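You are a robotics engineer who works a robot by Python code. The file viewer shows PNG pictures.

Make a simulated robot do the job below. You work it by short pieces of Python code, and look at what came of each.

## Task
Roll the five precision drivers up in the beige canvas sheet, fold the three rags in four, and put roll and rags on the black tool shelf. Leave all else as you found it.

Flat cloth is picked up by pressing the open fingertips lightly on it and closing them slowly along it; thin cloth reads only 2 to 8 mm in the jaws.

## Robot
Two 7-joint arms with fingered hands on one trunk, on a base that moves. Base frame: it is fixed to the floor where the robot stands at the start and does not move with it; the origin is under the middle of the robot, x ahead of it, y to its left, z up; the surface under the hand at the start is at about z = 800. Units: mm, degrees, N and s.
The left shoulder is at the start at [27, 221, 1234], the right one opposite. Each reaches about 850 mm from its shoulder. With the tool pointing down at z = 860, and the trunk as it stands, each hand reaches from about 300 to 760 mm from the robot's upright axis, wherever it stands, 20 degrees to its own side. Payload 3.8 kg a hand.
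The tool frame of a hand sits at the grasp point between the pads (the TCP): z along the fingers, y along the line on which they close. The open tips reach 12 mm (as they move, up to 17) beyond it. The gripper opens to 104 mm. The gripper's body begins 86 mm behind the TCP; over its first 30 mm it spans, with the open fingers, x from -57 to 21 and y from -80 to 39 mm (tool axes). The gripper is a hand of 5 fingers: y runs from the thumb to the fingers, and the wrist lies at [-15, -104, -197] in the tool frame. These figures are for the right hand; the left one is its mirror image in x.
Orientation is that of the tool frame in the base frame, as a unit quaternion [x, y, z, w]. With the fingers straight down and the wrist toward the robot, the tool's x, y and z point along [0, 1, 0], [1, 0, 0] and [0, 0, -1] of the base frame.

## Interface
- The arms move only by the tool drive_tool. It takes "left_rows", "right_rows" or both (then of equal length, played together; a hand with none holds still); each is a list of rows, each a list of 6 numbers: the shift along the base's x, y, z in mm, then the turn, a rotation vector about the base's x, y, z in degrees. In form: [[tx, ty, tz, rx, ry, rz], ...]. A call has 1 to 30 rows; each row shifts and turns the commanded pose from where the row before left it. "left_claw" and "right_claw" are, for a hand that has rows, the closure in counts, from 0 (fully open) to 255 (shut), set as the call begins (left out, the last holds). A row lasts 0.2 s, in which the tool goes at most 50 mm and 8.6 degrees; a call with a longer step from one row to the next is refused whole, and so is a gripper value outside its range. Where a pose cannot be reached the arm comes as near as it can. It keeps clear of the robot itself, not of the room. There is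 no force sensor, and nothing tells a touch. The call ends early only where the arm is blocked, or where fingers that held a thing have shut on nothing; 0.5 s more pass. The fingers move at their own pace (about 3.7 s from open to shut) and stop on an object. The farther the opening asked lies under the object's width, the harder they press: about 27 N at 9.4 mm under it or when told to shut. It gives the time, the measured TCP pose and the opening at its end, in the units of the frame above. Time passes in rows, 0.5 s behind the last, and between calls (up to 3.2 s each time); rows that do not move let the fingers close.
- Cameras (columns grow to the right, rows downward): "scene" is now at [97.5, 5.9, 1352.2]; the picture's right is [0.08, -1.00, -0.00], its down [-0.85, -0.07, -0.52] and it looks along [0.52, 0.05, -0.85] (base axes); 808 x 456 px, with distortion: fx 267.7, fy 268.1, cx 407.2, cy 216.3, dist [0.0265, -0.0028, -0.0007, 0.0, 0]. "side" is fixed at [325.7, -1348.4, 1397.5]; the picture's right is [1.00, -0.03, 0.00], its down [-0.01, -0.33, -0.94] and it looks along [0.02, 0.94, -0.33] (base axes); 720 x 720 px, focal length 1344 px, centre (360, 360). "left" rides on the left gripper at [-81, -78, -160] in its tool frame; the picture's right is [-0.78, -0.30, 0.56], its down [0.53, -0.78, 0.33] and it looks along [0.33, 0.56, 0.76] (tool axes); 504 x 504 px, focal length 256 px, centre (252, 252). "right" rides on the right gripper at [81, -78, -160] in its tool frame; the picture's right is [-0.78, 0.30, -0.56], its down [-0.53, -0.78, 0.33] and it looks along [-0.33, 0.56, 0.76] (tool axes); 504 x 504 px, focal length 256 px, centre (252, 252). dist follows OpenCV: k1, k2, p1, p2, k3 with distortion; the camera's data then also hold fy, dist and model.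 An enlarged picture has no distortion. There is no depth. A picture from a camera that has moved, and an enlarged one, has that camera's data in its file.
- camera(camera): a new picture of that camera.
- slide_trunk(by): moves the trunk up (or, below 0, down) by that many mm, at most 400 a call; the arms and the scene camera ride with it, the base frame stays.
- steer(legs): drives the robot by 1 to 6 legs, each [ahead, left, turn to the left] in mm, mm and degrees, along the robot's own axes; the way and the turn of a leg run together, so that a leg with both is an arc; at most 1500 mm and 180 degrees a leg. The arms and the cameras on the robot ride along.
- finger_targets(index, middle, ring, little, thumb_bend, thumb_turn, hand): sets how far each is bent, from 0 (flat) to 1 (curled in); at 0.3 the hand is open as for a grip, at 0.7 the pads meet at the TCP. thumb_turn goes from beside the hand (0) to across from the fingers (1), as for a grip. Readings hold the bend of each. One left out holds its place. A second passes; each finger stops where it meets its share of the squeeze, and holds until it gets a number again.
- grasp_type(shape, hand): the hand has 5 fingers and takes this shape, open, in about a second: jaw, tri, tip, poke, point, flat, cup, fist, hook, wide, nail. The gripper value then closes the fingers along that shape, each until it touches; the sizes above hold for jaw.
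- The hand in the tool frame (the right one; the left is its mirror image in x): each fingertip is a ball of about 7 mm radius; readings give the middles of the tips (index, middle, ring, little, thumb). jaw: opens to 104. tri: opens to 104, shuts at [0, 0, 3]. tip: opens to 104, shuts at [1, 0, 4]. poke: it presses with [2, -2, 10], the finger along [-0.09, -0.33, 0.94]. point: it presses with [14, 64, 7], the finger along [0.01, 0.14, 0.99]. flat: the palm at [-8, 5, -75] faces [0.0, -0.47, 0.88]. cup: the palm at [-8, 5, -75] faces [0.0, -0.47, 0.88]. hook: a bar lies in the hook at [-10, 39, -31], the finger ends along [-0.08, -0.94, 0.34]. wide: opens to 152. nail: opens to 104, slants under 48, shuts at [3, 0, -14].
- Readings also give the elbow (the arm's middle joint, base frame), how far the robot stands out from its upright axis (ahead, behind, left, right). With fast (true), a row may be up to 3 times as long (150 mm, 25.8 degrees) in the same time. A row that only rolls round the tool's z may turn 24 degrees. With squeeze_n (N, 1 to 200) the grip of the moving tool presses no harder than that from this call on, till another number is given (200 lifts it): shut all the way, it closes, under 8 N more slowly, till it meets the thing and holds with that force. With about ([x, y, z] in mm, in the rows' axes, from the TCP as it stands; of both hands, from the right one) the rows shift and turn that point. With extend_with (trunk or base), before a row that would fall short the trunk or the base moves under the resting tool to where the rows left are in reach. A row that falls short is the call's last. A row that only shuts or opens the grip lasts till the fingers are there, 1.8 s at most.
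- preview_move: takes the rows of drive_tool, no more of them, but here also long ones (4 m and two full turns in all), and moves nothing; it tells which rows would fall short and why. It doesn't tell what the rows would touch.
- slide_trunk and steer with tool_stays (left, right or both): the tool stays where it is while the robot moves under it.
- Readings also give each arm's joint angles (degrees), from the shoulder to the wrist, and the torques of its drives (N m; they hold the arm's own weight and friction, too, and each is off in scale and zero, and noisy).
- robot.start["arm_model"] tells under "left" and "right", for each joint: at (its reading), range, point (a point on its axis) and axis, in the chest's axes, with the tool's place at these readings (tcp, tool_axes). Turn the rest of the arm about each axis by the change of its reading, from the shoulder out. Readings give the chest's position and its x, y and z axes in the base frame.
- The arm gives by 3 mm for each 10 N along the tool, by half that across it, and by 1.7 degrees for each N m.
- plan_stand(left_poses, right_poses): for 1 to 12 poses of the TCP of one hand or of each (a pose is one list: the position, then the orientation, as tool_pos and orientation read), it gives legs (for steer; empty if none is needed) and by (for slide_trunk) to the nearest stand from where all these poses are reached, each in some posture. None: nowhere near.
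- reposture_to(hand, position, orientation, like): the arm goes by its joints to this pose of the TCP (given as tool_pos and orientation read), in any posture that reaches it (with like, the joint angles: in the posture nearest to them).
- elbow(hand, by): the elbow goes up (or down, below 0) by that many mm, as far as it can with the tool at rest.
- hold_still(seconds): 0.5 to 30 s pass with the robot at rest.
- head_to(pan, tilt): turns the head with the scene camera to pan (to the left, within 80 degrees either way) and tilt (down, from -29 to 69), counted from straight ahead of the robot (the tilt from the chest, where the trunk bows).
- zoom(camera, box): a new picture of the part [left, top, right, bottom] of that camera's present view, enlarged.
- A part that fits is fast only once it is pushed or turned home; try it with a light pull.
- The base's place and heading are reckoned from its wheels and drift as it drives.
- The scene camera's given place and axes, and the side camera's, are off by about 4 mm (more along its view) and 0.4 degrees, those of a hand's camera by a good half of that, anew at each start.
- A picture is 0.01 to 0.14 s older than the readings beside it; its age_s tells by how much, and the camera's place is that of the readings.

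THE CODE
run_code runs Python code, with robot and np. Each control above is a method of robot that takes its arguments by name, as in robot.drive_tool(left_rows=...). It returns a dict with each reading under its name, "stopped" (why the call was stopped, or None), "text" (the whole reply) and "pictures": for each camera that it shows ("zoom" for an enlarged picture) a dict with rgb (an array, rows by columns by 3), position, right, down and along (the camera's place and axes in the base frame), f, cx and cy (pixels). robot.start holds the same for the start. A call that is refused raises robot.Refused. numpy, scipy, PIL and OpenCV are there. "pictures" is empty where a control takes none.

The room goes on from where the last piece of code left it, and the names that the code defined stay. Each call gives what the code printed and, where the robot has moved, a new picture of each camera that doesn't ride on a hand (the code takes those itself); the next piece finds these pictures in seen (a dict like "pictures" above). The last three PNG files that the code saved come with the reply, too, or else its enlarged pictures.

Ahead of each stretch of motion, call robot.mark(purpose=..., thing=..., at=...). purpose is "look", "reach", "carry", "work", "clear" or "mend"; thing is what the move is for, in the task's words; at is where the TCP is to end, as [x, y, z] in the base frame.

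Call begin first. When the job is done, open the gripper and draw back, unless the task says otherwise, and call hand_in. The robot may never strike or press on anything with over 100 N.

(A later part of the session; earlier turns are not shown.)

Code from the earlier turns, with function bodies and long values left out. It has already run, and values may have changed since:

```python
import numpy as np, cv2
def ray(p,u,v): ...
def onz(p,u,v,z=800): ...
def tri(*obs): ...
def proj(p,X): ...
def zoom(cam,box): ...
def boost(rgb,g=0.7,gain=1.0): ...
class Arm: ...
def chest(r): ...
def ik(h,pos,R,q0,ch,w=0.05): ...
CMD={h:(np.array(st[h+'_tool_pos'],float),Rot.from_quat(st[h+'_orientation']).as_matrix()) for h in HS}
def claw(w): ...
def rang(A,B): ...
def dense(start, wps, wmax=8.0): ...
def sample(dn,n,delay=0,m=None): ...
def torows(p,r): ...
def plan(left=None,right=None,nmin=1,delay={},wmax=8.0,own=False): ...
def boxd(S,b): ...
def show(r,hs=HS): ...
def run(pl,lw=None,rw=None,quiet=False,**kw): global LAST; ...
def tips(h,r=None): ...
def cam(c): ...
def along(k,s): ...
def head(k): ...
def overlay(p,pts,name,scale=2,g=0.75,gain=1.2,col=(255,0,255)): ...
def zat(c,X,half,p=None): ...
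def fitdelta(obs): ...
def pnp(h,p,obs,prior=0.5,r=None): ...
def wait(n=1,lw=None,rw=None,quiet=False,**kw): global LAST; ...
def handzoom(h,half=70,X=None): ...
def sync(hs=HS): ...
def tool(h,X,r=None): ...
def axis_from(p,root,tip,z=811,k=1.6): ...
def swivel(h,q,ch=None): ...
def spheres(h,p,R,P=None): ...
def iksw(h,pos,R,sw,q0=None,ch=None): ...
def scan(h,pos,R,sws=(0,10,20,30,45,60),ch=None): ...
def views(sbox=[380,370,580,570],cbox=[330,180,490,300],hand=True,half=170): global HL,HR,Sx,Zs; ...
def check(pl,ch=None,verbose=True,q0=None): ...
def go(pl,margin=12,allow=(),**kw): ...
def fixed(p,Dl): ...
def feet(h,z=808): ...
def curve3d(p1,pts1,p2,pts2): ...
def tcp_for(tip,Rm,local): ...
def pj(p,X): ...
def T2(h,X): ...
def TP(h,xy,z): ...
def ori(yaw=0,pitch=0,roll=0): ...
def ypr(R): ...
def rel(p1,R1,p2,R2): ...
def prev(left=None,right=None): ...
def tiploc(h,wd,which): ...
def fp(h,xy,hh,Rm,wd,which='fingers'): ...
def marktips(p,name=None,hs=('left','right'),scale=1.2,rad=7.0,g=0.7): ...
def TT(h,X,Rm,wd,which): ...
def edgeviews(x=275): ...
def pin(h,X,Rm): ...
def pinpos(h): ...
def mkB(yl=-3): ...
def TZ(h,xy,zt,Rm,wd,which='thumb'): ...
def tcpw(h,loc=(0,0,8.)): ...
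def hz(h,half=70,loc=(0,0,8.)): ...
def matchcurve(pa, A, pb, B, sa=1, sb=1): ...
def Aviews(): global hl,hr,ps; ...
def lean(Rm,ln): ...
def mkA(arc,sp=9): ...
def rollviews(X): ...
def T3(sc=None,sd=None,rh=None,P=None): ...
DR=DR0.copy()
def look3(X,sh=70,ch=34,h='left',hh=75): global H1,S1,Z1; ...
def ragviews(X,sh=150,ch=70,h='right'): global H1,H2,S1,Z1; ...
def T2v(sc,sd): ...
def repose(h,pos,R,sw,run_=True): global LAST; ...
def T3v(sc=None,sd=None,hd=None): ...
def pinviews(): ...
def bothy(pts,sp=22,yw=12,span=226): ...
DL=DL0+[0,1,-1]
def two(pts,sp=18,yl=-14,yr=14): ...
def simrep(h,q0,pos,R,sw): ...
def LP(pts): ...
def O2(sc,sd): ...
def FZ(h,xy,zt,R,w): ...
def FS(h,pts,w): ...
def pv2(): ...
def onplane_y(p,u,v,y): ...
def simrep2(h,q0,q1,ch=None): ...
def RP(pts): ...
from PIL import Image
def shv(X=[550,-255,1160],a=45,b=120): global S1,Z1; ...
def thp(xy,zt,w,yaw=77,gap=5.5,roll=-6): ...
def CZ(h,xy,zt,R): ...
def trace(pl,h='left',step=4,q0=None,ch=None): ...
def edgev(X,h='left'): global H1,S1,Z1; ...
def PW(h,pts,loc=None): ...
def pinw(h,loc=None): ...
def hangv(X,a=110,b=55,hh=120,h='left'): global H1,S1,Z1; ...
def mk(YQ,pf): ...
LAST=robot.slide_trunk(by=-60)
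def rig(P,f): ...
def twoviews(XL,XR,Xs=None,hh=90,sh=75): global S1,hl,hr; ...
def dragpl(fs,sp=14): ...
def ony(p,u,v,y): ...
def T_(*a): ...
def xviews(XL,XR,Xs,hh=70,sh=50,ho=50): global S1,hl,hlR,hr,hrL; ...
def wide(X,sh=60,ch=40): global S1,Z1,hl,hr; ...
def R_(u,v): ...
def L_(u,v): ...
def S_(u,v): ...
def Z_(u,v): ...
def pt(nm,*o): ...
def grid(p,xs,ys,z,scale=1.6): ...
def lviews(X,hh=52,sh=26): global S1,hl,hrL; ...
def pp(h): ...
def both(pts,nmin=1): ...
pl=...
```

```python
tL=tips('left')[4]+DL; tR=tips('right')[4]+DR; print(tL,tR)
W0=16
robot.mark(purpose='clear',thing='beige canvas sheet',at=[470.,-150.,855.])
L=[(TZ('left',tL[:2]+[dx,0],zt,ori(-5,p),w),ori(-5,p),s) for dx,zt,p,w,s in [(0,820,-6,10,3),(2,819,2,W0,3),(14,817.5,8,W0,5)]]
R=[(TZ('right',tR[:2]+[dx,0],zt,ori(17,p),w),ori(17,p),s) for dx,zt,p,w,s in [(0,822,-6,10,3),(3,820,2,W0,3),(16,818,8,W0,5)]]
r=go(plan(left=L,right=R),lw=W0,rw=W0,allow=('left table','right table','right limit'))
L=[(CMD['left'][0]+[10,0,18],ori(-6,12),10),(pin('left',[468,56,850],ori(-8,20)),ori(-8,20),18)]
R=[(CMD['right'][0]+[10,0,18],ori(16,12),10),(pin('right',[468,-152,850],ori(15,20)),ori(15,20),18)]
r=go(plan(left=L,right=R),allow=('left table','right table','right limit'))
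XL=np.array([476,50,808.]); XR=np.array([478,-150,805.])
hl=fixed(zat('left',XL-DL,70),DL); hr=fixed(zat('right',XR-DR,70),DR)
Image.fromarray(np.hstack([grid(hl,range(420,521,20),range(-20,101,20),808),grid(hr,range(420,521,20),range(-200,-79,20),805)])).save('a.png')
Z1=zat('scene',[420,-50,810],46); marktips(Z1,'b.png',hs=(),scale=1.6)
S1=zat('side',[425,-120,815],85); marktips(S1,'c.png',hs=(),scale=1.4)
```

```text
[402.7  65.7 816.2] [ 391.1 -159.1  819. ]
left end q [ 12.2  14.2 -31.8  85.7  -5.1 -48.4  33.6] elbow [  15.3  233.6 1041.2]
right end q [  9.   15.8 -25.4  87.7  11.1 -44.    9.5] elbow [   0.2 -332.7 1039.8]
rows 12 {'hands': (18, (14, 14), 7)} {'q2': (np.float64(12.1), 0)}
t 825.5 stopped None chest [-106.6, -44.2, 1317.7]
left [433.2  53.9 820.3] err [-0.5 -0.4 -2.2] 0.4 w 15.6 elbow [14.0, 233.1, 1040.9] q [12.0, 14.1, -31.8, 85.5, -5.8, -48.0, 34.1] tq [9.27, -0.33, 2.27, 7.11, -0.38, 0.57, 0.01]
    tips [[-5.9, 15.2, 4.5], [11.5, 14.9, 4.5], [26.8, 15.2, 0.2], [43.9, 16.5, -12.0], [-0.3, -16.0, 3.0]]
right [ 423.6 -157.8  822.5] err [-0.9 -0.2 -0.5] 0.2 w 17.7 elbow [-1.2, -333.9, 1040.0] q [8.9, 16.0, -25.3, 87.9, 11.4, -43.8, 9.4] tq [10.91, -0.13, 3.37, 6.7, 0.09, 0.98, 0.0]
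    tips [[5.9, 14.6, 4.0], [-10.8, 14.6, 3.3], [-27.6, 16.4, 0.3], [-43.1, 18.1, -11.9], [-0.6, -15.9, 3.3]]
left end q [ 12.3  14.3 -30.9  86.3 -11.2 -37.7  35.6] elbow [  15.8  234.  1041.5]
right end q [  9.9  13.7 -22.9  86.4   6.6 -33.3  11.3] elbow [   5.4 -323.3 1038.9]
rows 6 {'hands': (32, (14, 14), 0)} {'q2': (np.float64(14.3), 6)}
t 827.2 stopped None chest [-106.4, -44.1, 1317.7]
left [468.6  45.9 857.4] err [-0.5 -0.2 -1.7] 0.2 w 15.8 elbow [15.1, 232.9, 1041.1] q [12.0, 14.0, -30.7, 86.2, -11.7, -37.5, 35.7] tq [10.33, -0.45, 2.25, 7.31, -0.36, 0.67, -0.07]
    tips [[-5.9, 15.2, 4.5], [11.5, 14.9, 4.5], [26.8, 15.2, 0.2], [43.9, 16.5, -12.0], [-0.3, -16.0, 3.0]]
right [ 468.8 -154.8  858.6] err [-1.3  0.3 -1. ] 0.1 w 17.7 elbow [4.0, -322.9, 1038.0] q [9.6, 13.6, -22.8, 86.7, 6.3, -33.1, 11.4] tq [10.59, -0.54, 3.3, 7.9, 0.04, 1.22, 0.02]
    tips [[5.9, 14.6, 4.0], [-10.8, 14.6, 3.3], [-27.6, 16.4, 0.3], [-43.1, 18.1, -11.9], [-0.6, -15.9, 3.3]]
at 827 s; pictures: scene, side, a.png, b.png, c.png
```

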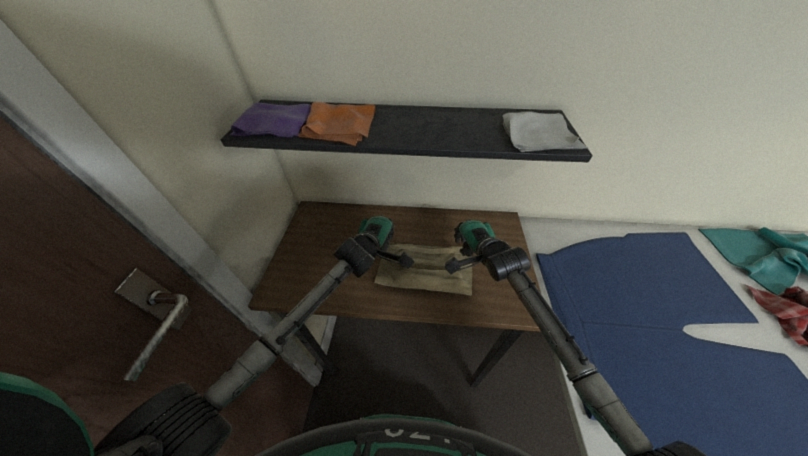

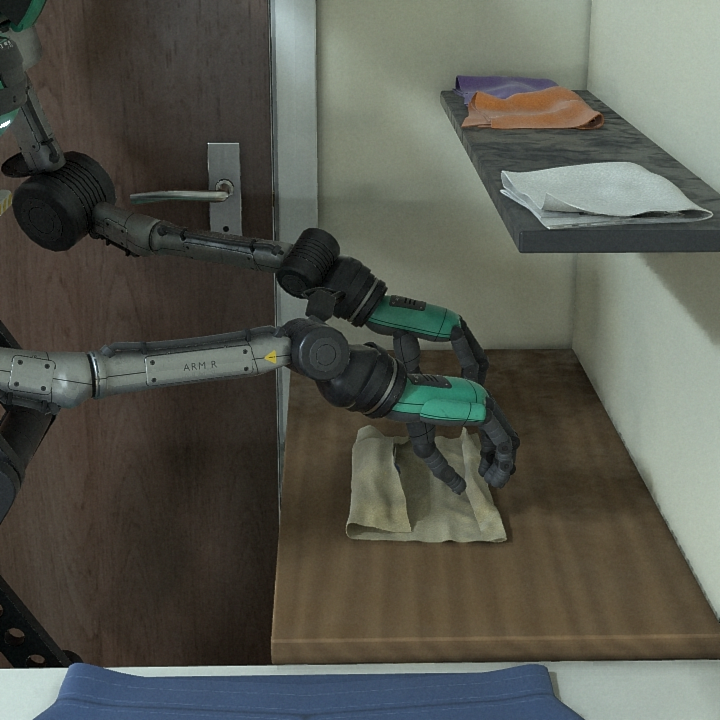

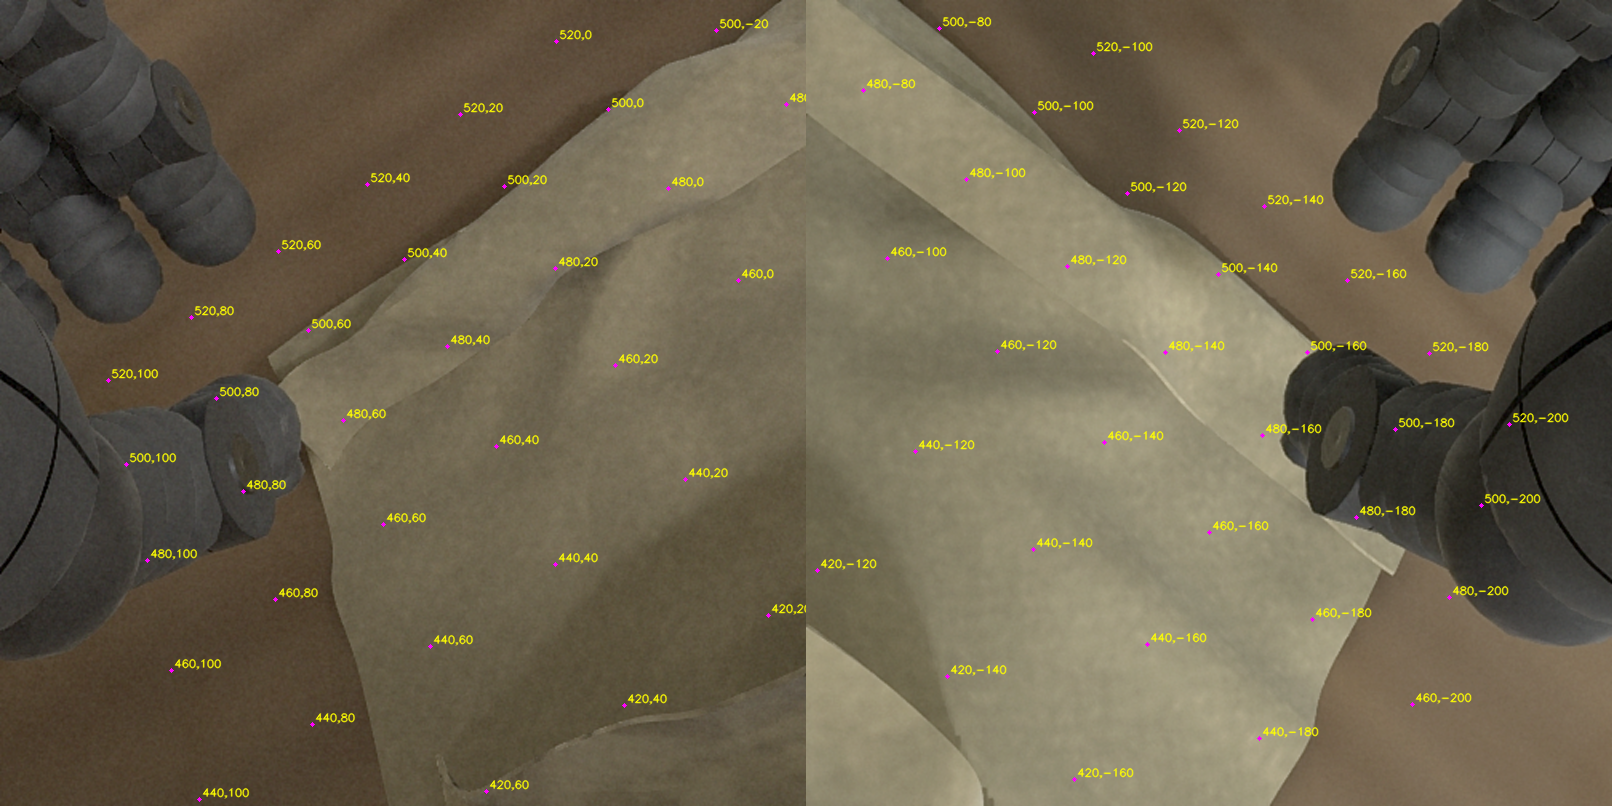

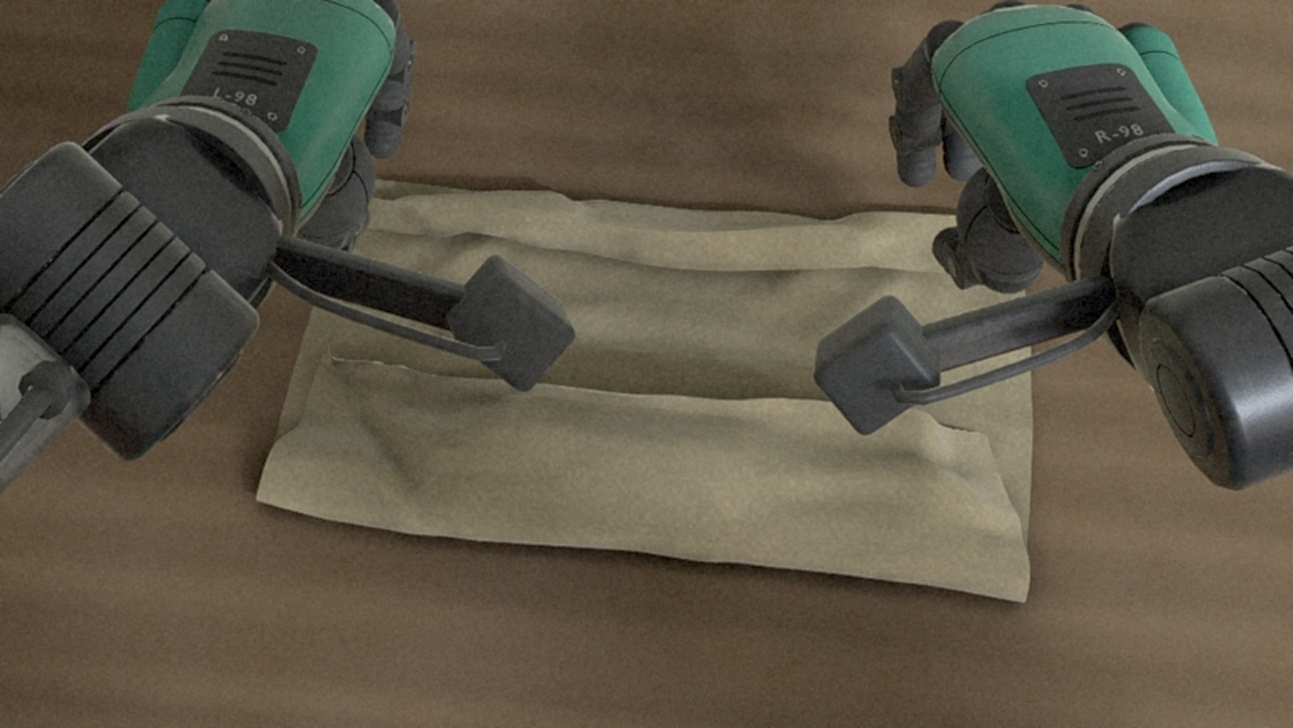

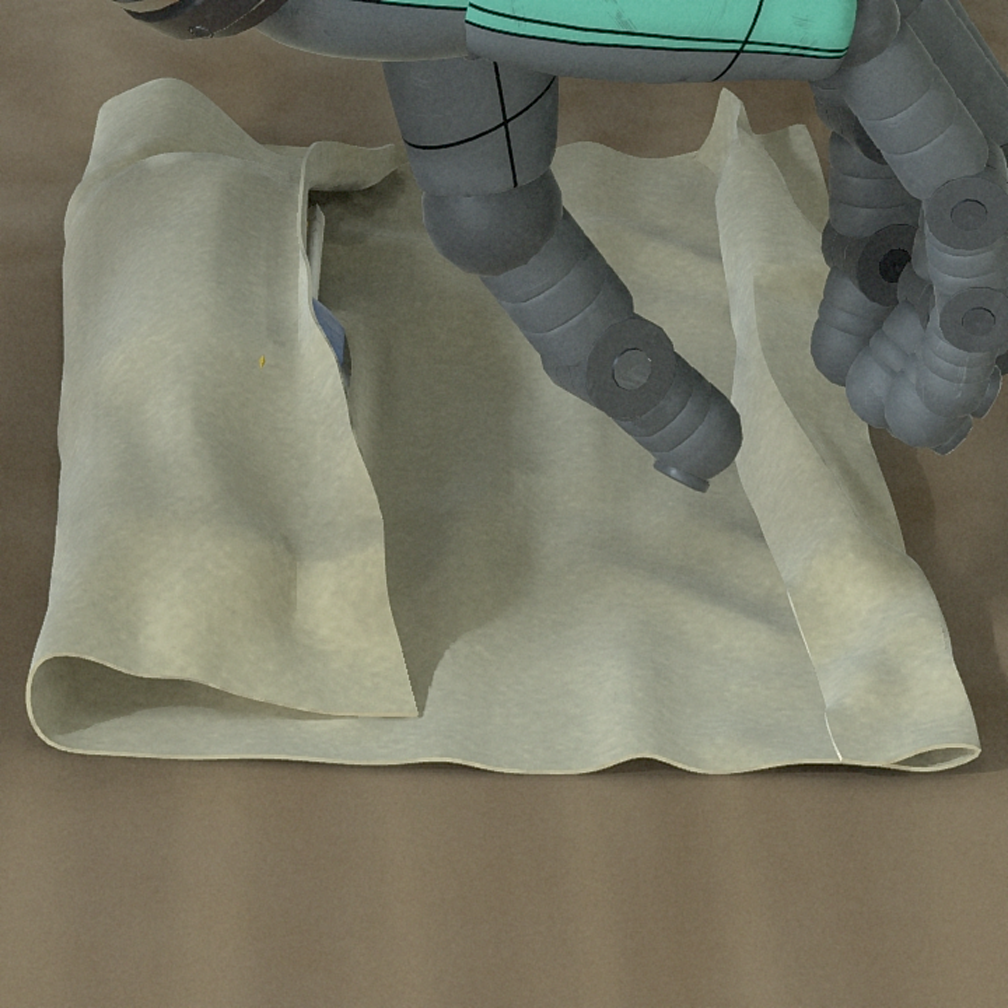

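```python
hr2=fixed(zat('right',np.array([478,-110,805])-DR,75),DR); hl2=fixed(zat('left',np.array([478,15,808])-DL,75),DL)
Image.fromarray(np.hstack([marktips(hl2,hs=(),scale=1.6,g=0.8),marktips(hr2,hs=(),scale=1.6,g=0.8)])).save('a.png')
S2=zat('side',[482,-60,808],48); marktips(S2,'c.png',hs=(),scale=1.6,g=0.9)
hlR=fixed(zat('left',np.array([478,-120,805])-DL,45),DL); hrL=fixed(zat('right',np.array([480,35,808])-DR,45),DR)
Image.fromarray(np.hstack([marktips(hrL,hs=(),scale=1.6,g=0.8),marktips(hlR,hs=(),scale=1.6,g=0.8)])).save('b.png')
```

```text
at 827 s; pictures: a.png, c.png, b.png
```

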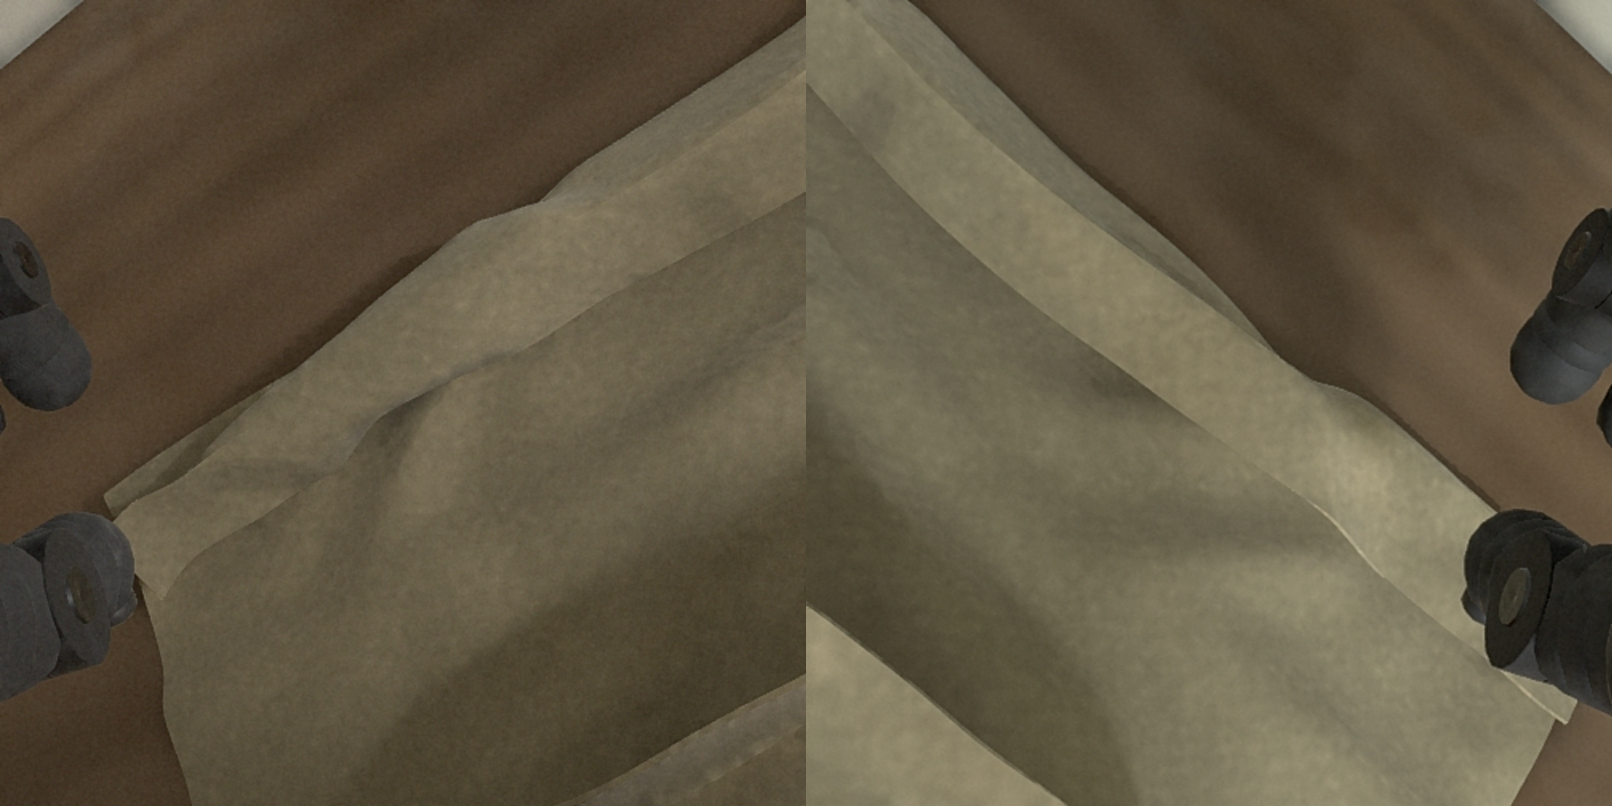

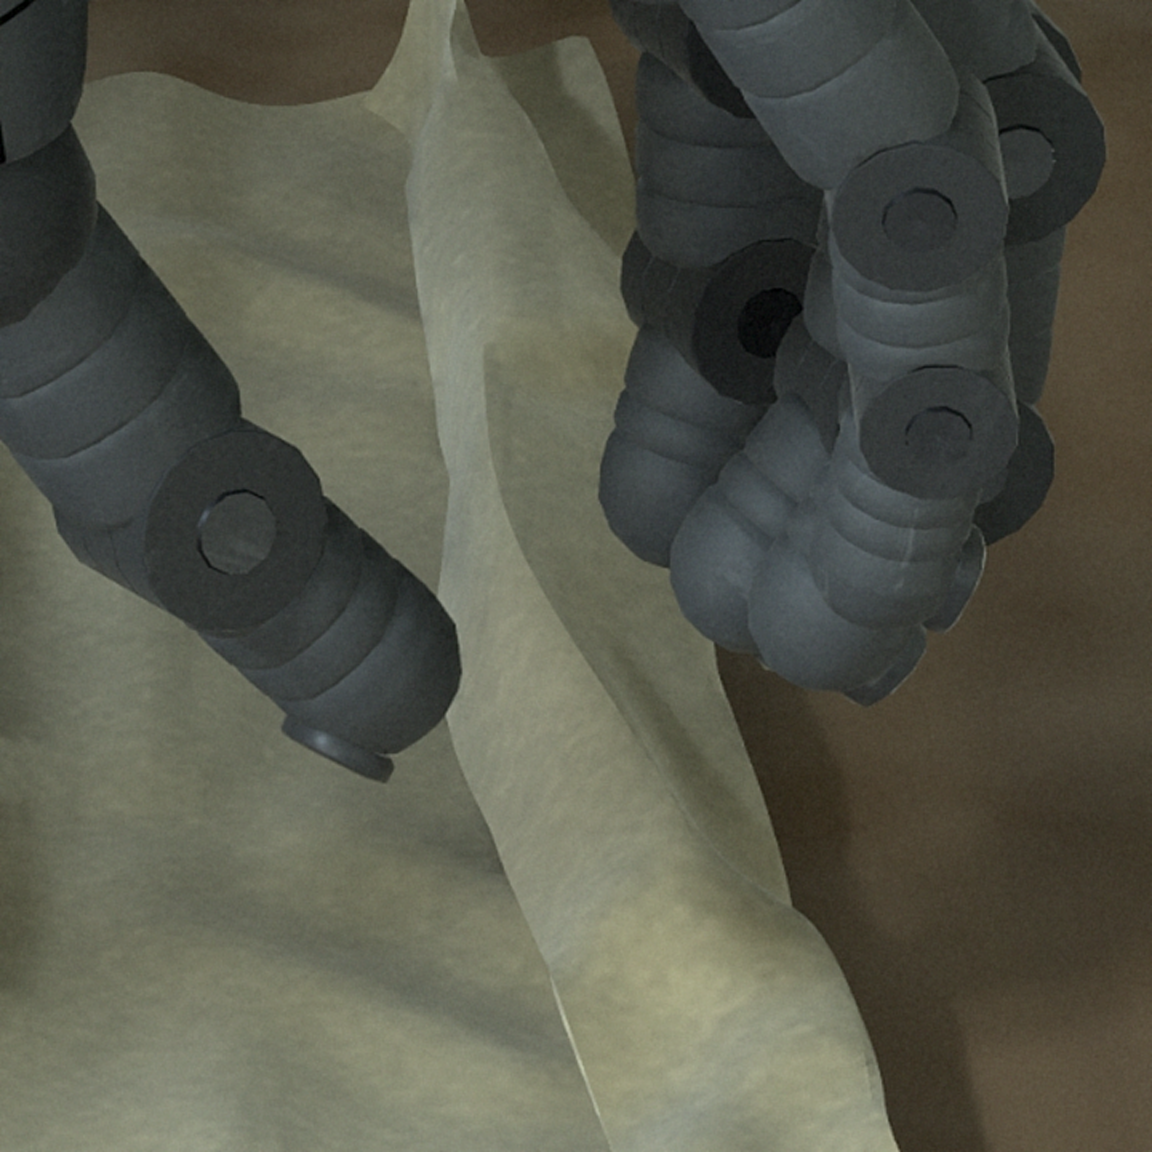

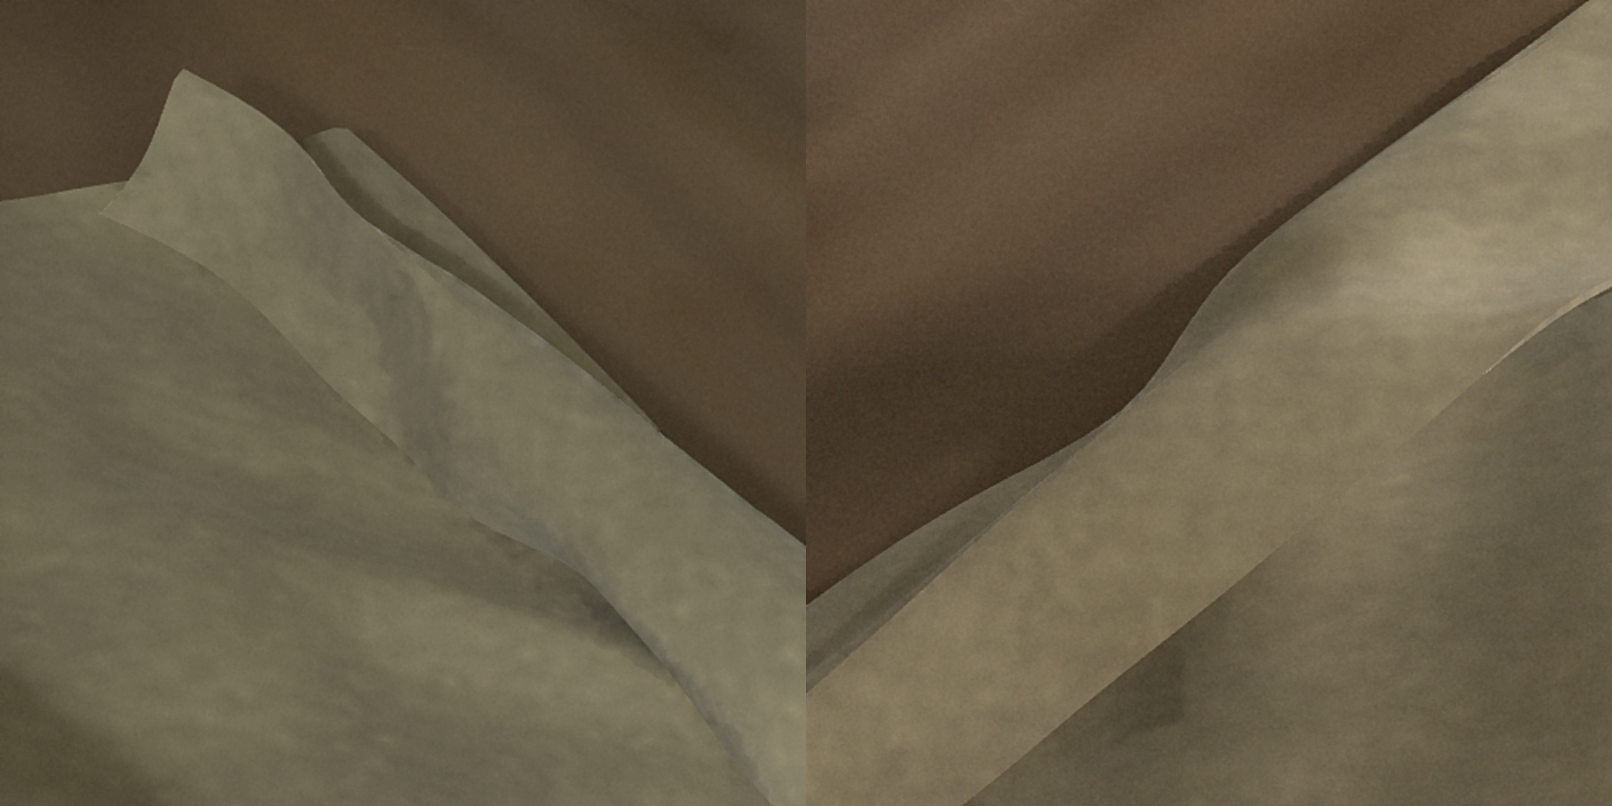

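```python
print(tri((hrL,183/1.6,70/1.6),(S1,725/1.4,88/1.4)), tri((hrL,103/1.6,212/1.6),(hl2,165/1.6,598/1.6)), tri((hrL,340/1.6,129/1.6),(hl2,104/1.6,496/1.6)))
WL=18; WR=26
RL=ori(-8,0); RR=ori(13,-3)
l2=TZ('left',(468,58),815.8,RL,WL); r2=TZ('right',(480,-162),814.0,RR,WR)
print('fingers told',l2+RL@tiploc('left',WL,'fingers'),r2+RR@tiploc('right',WR,'fingers'))
robot.mark(purpose='reach',thing='beige canvas sheet',at=[float(x) for x in r2])
pl=plan(left=[(l2+[-3,0,22],ori(-8,7),9),(l2+[0,0,9],RL,6),(l2,RL,4)],right=[(r2+[-5,0,22],ori(14,5),10),(r2+[0,0,8],RR,6),(r2,RR,4)])
r=go(pl,lw=WL,rw=WR,allow=('left table','right table','right limit'))
xviews([484,55,810],[497,-160,805],[497,-175,812],hh=55,ho=42,sh=40); print(tips('left')+DL,tips('right')+DR)
```

```text
(array([481.6,  62.2, 817.6]), [1.8, 1.8]) (array([482.6,  68.2, 798.5]), [0.5, 0.5]) (array([505. ,  70.3, 804. ]), [0.4, 0.4])
fingers told [503.2  45.8 814.8] [ 523.6 -158.1  810.8]
left end q [ 27.9   9.2 -33.7  66.1   8.  -50.6  23.5] elbow [  88.4  207.4 1069.8]
right end q [ 31.4   6.6 -26.   57.9  14.8 -50.2   6.3] elbow [ 104.5 -286.5 1080.1]
rows 10 {'hands': (13, (14, 14), 7)} {'q2': (np.float64(9.2), 10)}
t 829.5 stopped None chest [-107.0, -43.8, 1317.8]
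left [486.2  45.3 817. ] err [-0.2 -0.3 -1.6] 0.2 w 17.6 elbow [95.1, 219.0, 1075.9] q [30.0, 12.0, -39.2, 65.8, 10.5, -49.7, 27.6] tq [12.62, -0.53, 2.83, 5.69, -0.16, 0.45, -0.04]
    tips [[-6.2, 15.3, 3.6], [11.5, 16.3, 3.1], [27.9, 16.1, -0.1], [42.6, 18.8, -11.1], [0.4, -16.2, 2.7]]
right [ 502.9 -159.5  817.3] err [-0.3  0.7  1.6] 0.3 w 27.1 elbow [108.1, -298.0, 1084.1] q [32.7, 9.3, -31.0, 58.3, 17.9, -49.6, 9.6] tq [12.4, -0.48, 3.24, 5.8, 0.15, 0.42, 0.07]
    tips [[5.5, 19.8, 4.0], [-11.1, 20.2, 3.1], [-27.5, 20.9, -0.1], [-43.5, 23.4, -11.7], [0.0, -20.6, 2.5]]
[[499.   47.  808.4]
 [502.5  64.4 808.9]
 [504.6  80.6 812.2]
 [509.3  94.8 823.2]
 [468.7  58.  809.3]] [[ 518.2 -146.7  806.9]
 [ 522.4 -162.8  807.7]
 [ 526.9 -178.6  810.8]
 [ 533.5 -193.5  822.1]
 [ 480.2 -161.1  810.3]]
at 830 s; pictures: scene, side, a.png, b.png, c.png
```

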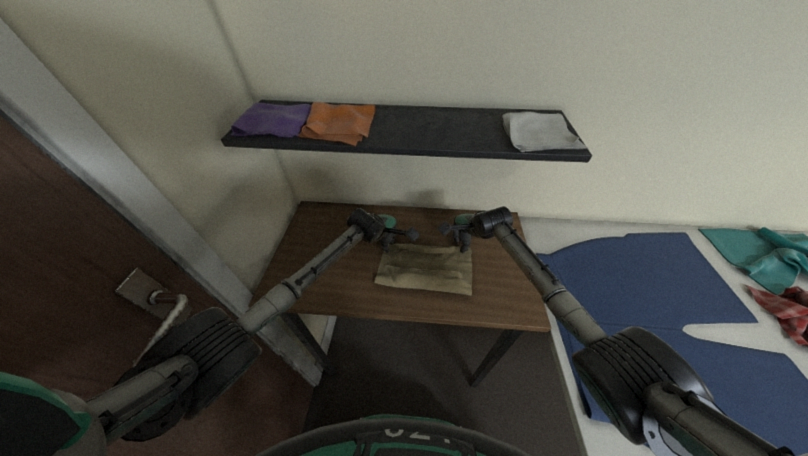

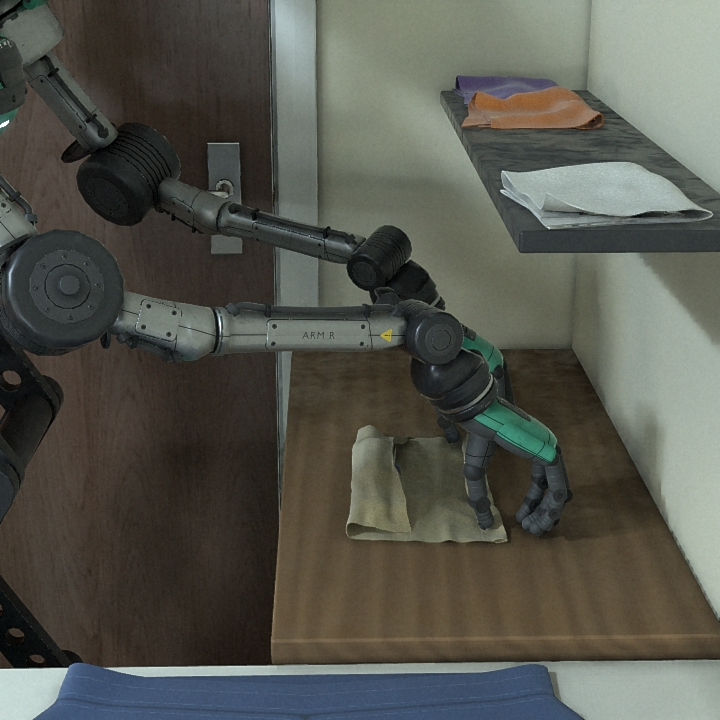

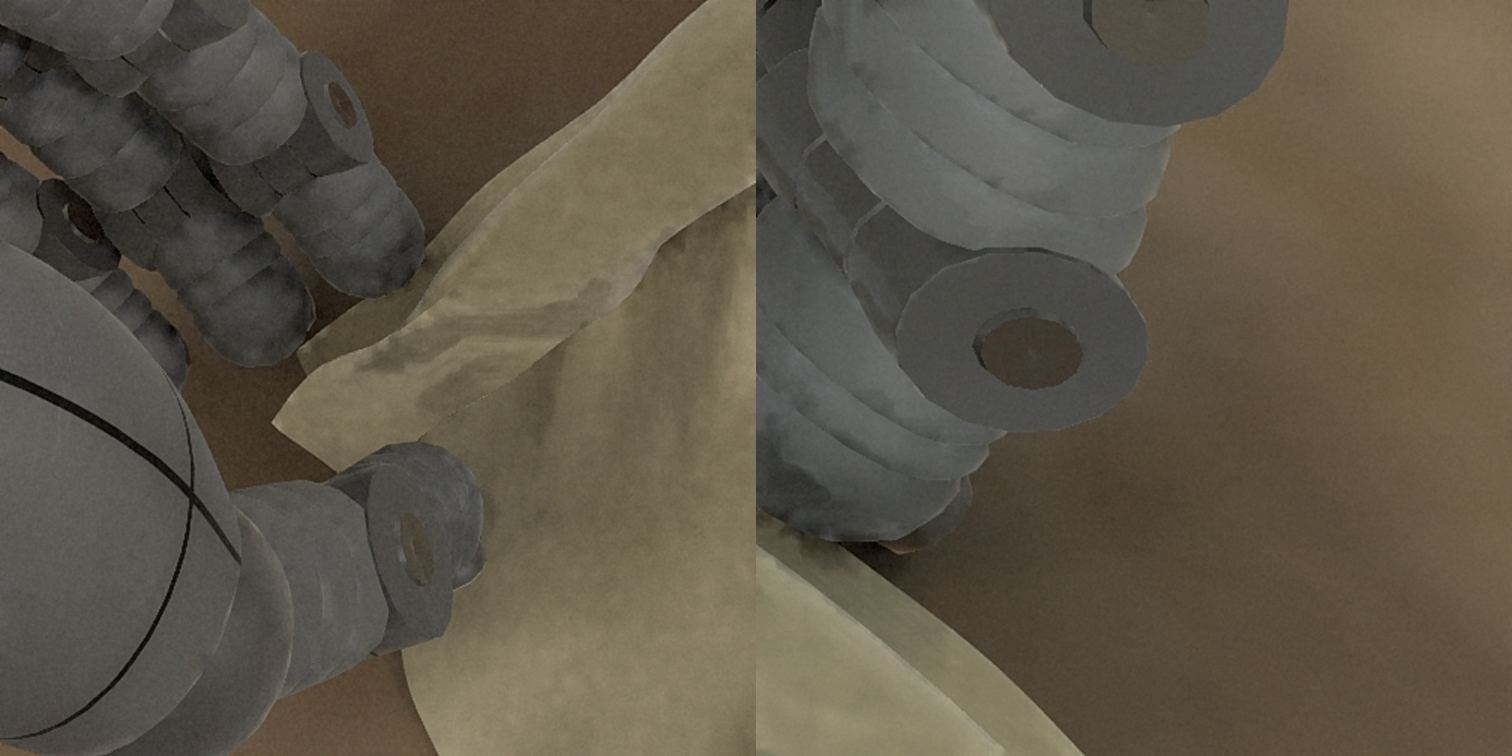

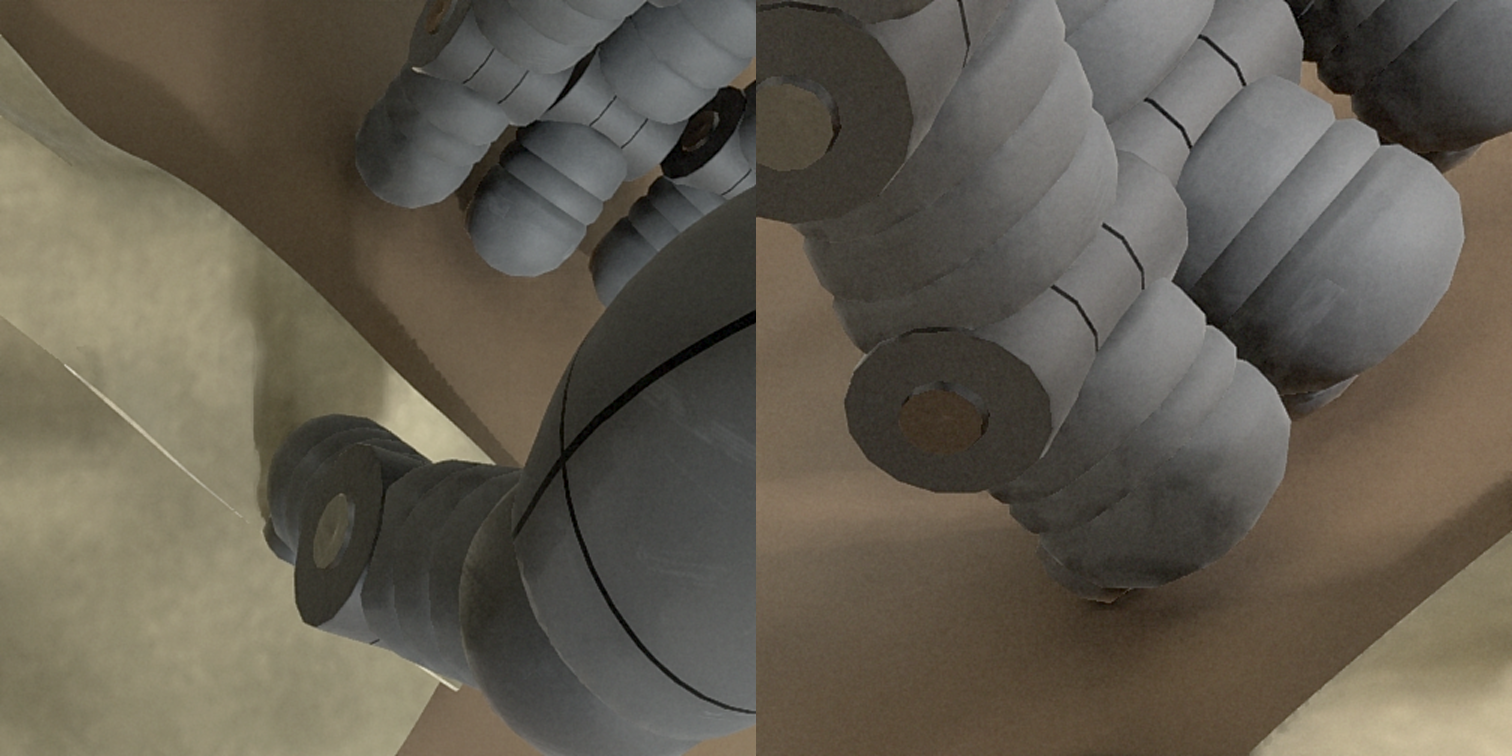

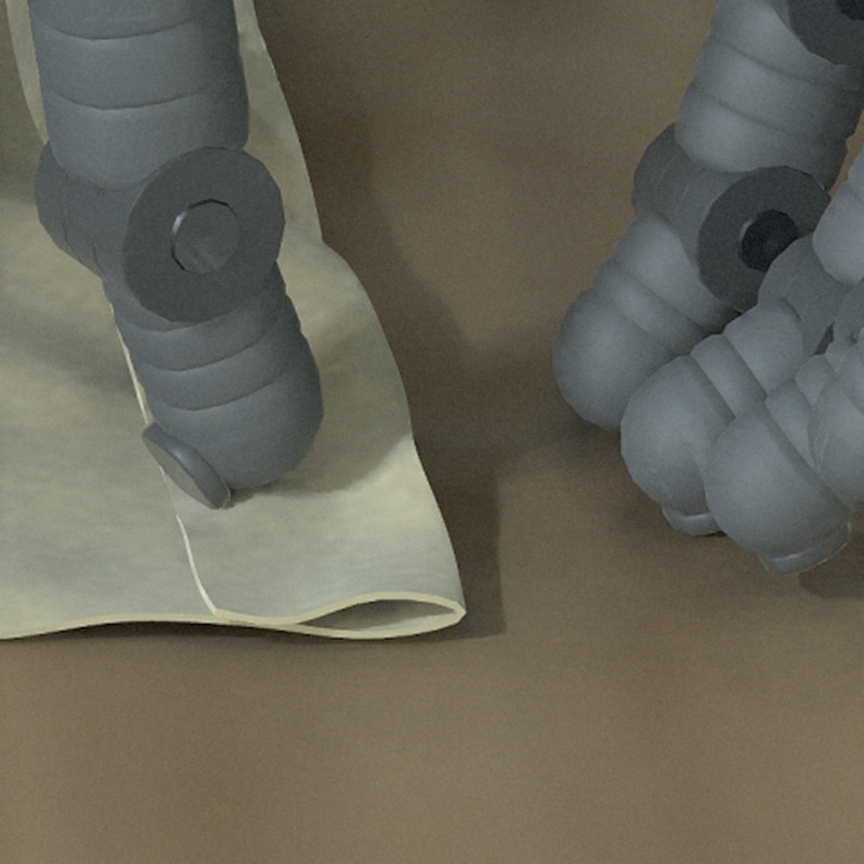

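```python
L=[];R=[]
for w,p,dx in [(17,-4,0),(8,-6,0.5),(0,-9,1.5)]:
    RR=ori(14,p); R.append((TZ('right',(480+dx,-163),813.0,RR,w),RR,2.9))
pL,RL=CMD['left']
pl=plan(left=[(pL+[-1.5,0.5,0],None,1)],right=R)
r=go(pl,lw=0,rw=0,squeeze_n=15,allow=('left table','right table','right limit','hands'))
if LAST['left_grip_width']>4 or LAST['right_grip_width']>4: wait(1,lw=0,rw=0,squeeze_n=15)
xviews([484,55,810],[487,-160,808],[487,-175,812],hh=55,ho=42,sh=40); print(tips('left')+DL,tips('right')+DR)
```

```text
left end q [ 29.8  12.2 -39.1  66.4  10.6 -50.1  27.6] elbow [  94.   220.6 1075.8]
right end q [ 35.3   8.6 -31.4  55.1  20.5 -55.2   7. ] elbow [ 118.4 -293.8 1092.3]
rows 6 {'hands': (13, (14, 14), 0)} {'q2': (np.float64(12.0), 0)}
t 831.2 stopped None chest [-107.0, -43.8, 1317.7]
left [484.6  46.1 818. ] err [-0.3 -0.  -0.6] 0.2 w 0.0 elbow [94.0, 221.1, 1074.9] q [29.7, 12.3, -39.2, 66.6, 10.5, -49.9, 27.7] tq [11.6, 0.35, 2.72, 5.16, -0.28, 0.36, -0.07]
    tips [[-5.1, 6.4, 5.2], [11.3, 2.6, 4.4], [27.7, -0.5, -0.4], [42.7, 1.5, -12.8], [-0.7, -5.2, 3.0]]
right [ 492.2 -163.1  816.1] err [0.  0.9 1.6] 0.4 w 0.0 elbow [118.2, -294.8, 1091.2] q [35.1, 8.8, -31.3, 55.9, 20.7, -55.4, 7.1] tq [12.81, -1.13, 3.14, 5.1, 0.02, 0.17, -0.01]
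    tips [[5.6, 1.5, 3.7], [-11.1, -0.1, 4.2], [-28.3, -0.1, -0.1], [-43.2, 1.0, -12.1], [0.3, -7.7, 4.3]]
[[488.7  50.1 807.8]
 [487.3  66.9 808.6]
 [486.5  83.6 813.4]
 [490.6  98.2 825.8]
 [477.9  56.1 810. ]] [[ 489.2 -154.4  806.7]
 [ 491.7 -171.   806.4]
 [ 496.5 -187.6  810.5]
 [ 502.9 -201.4  822.2]
 [ 481.6 -161.8  807.5]]
at 832 s; pictures: scene, side, a.png, b.png, c.png
```

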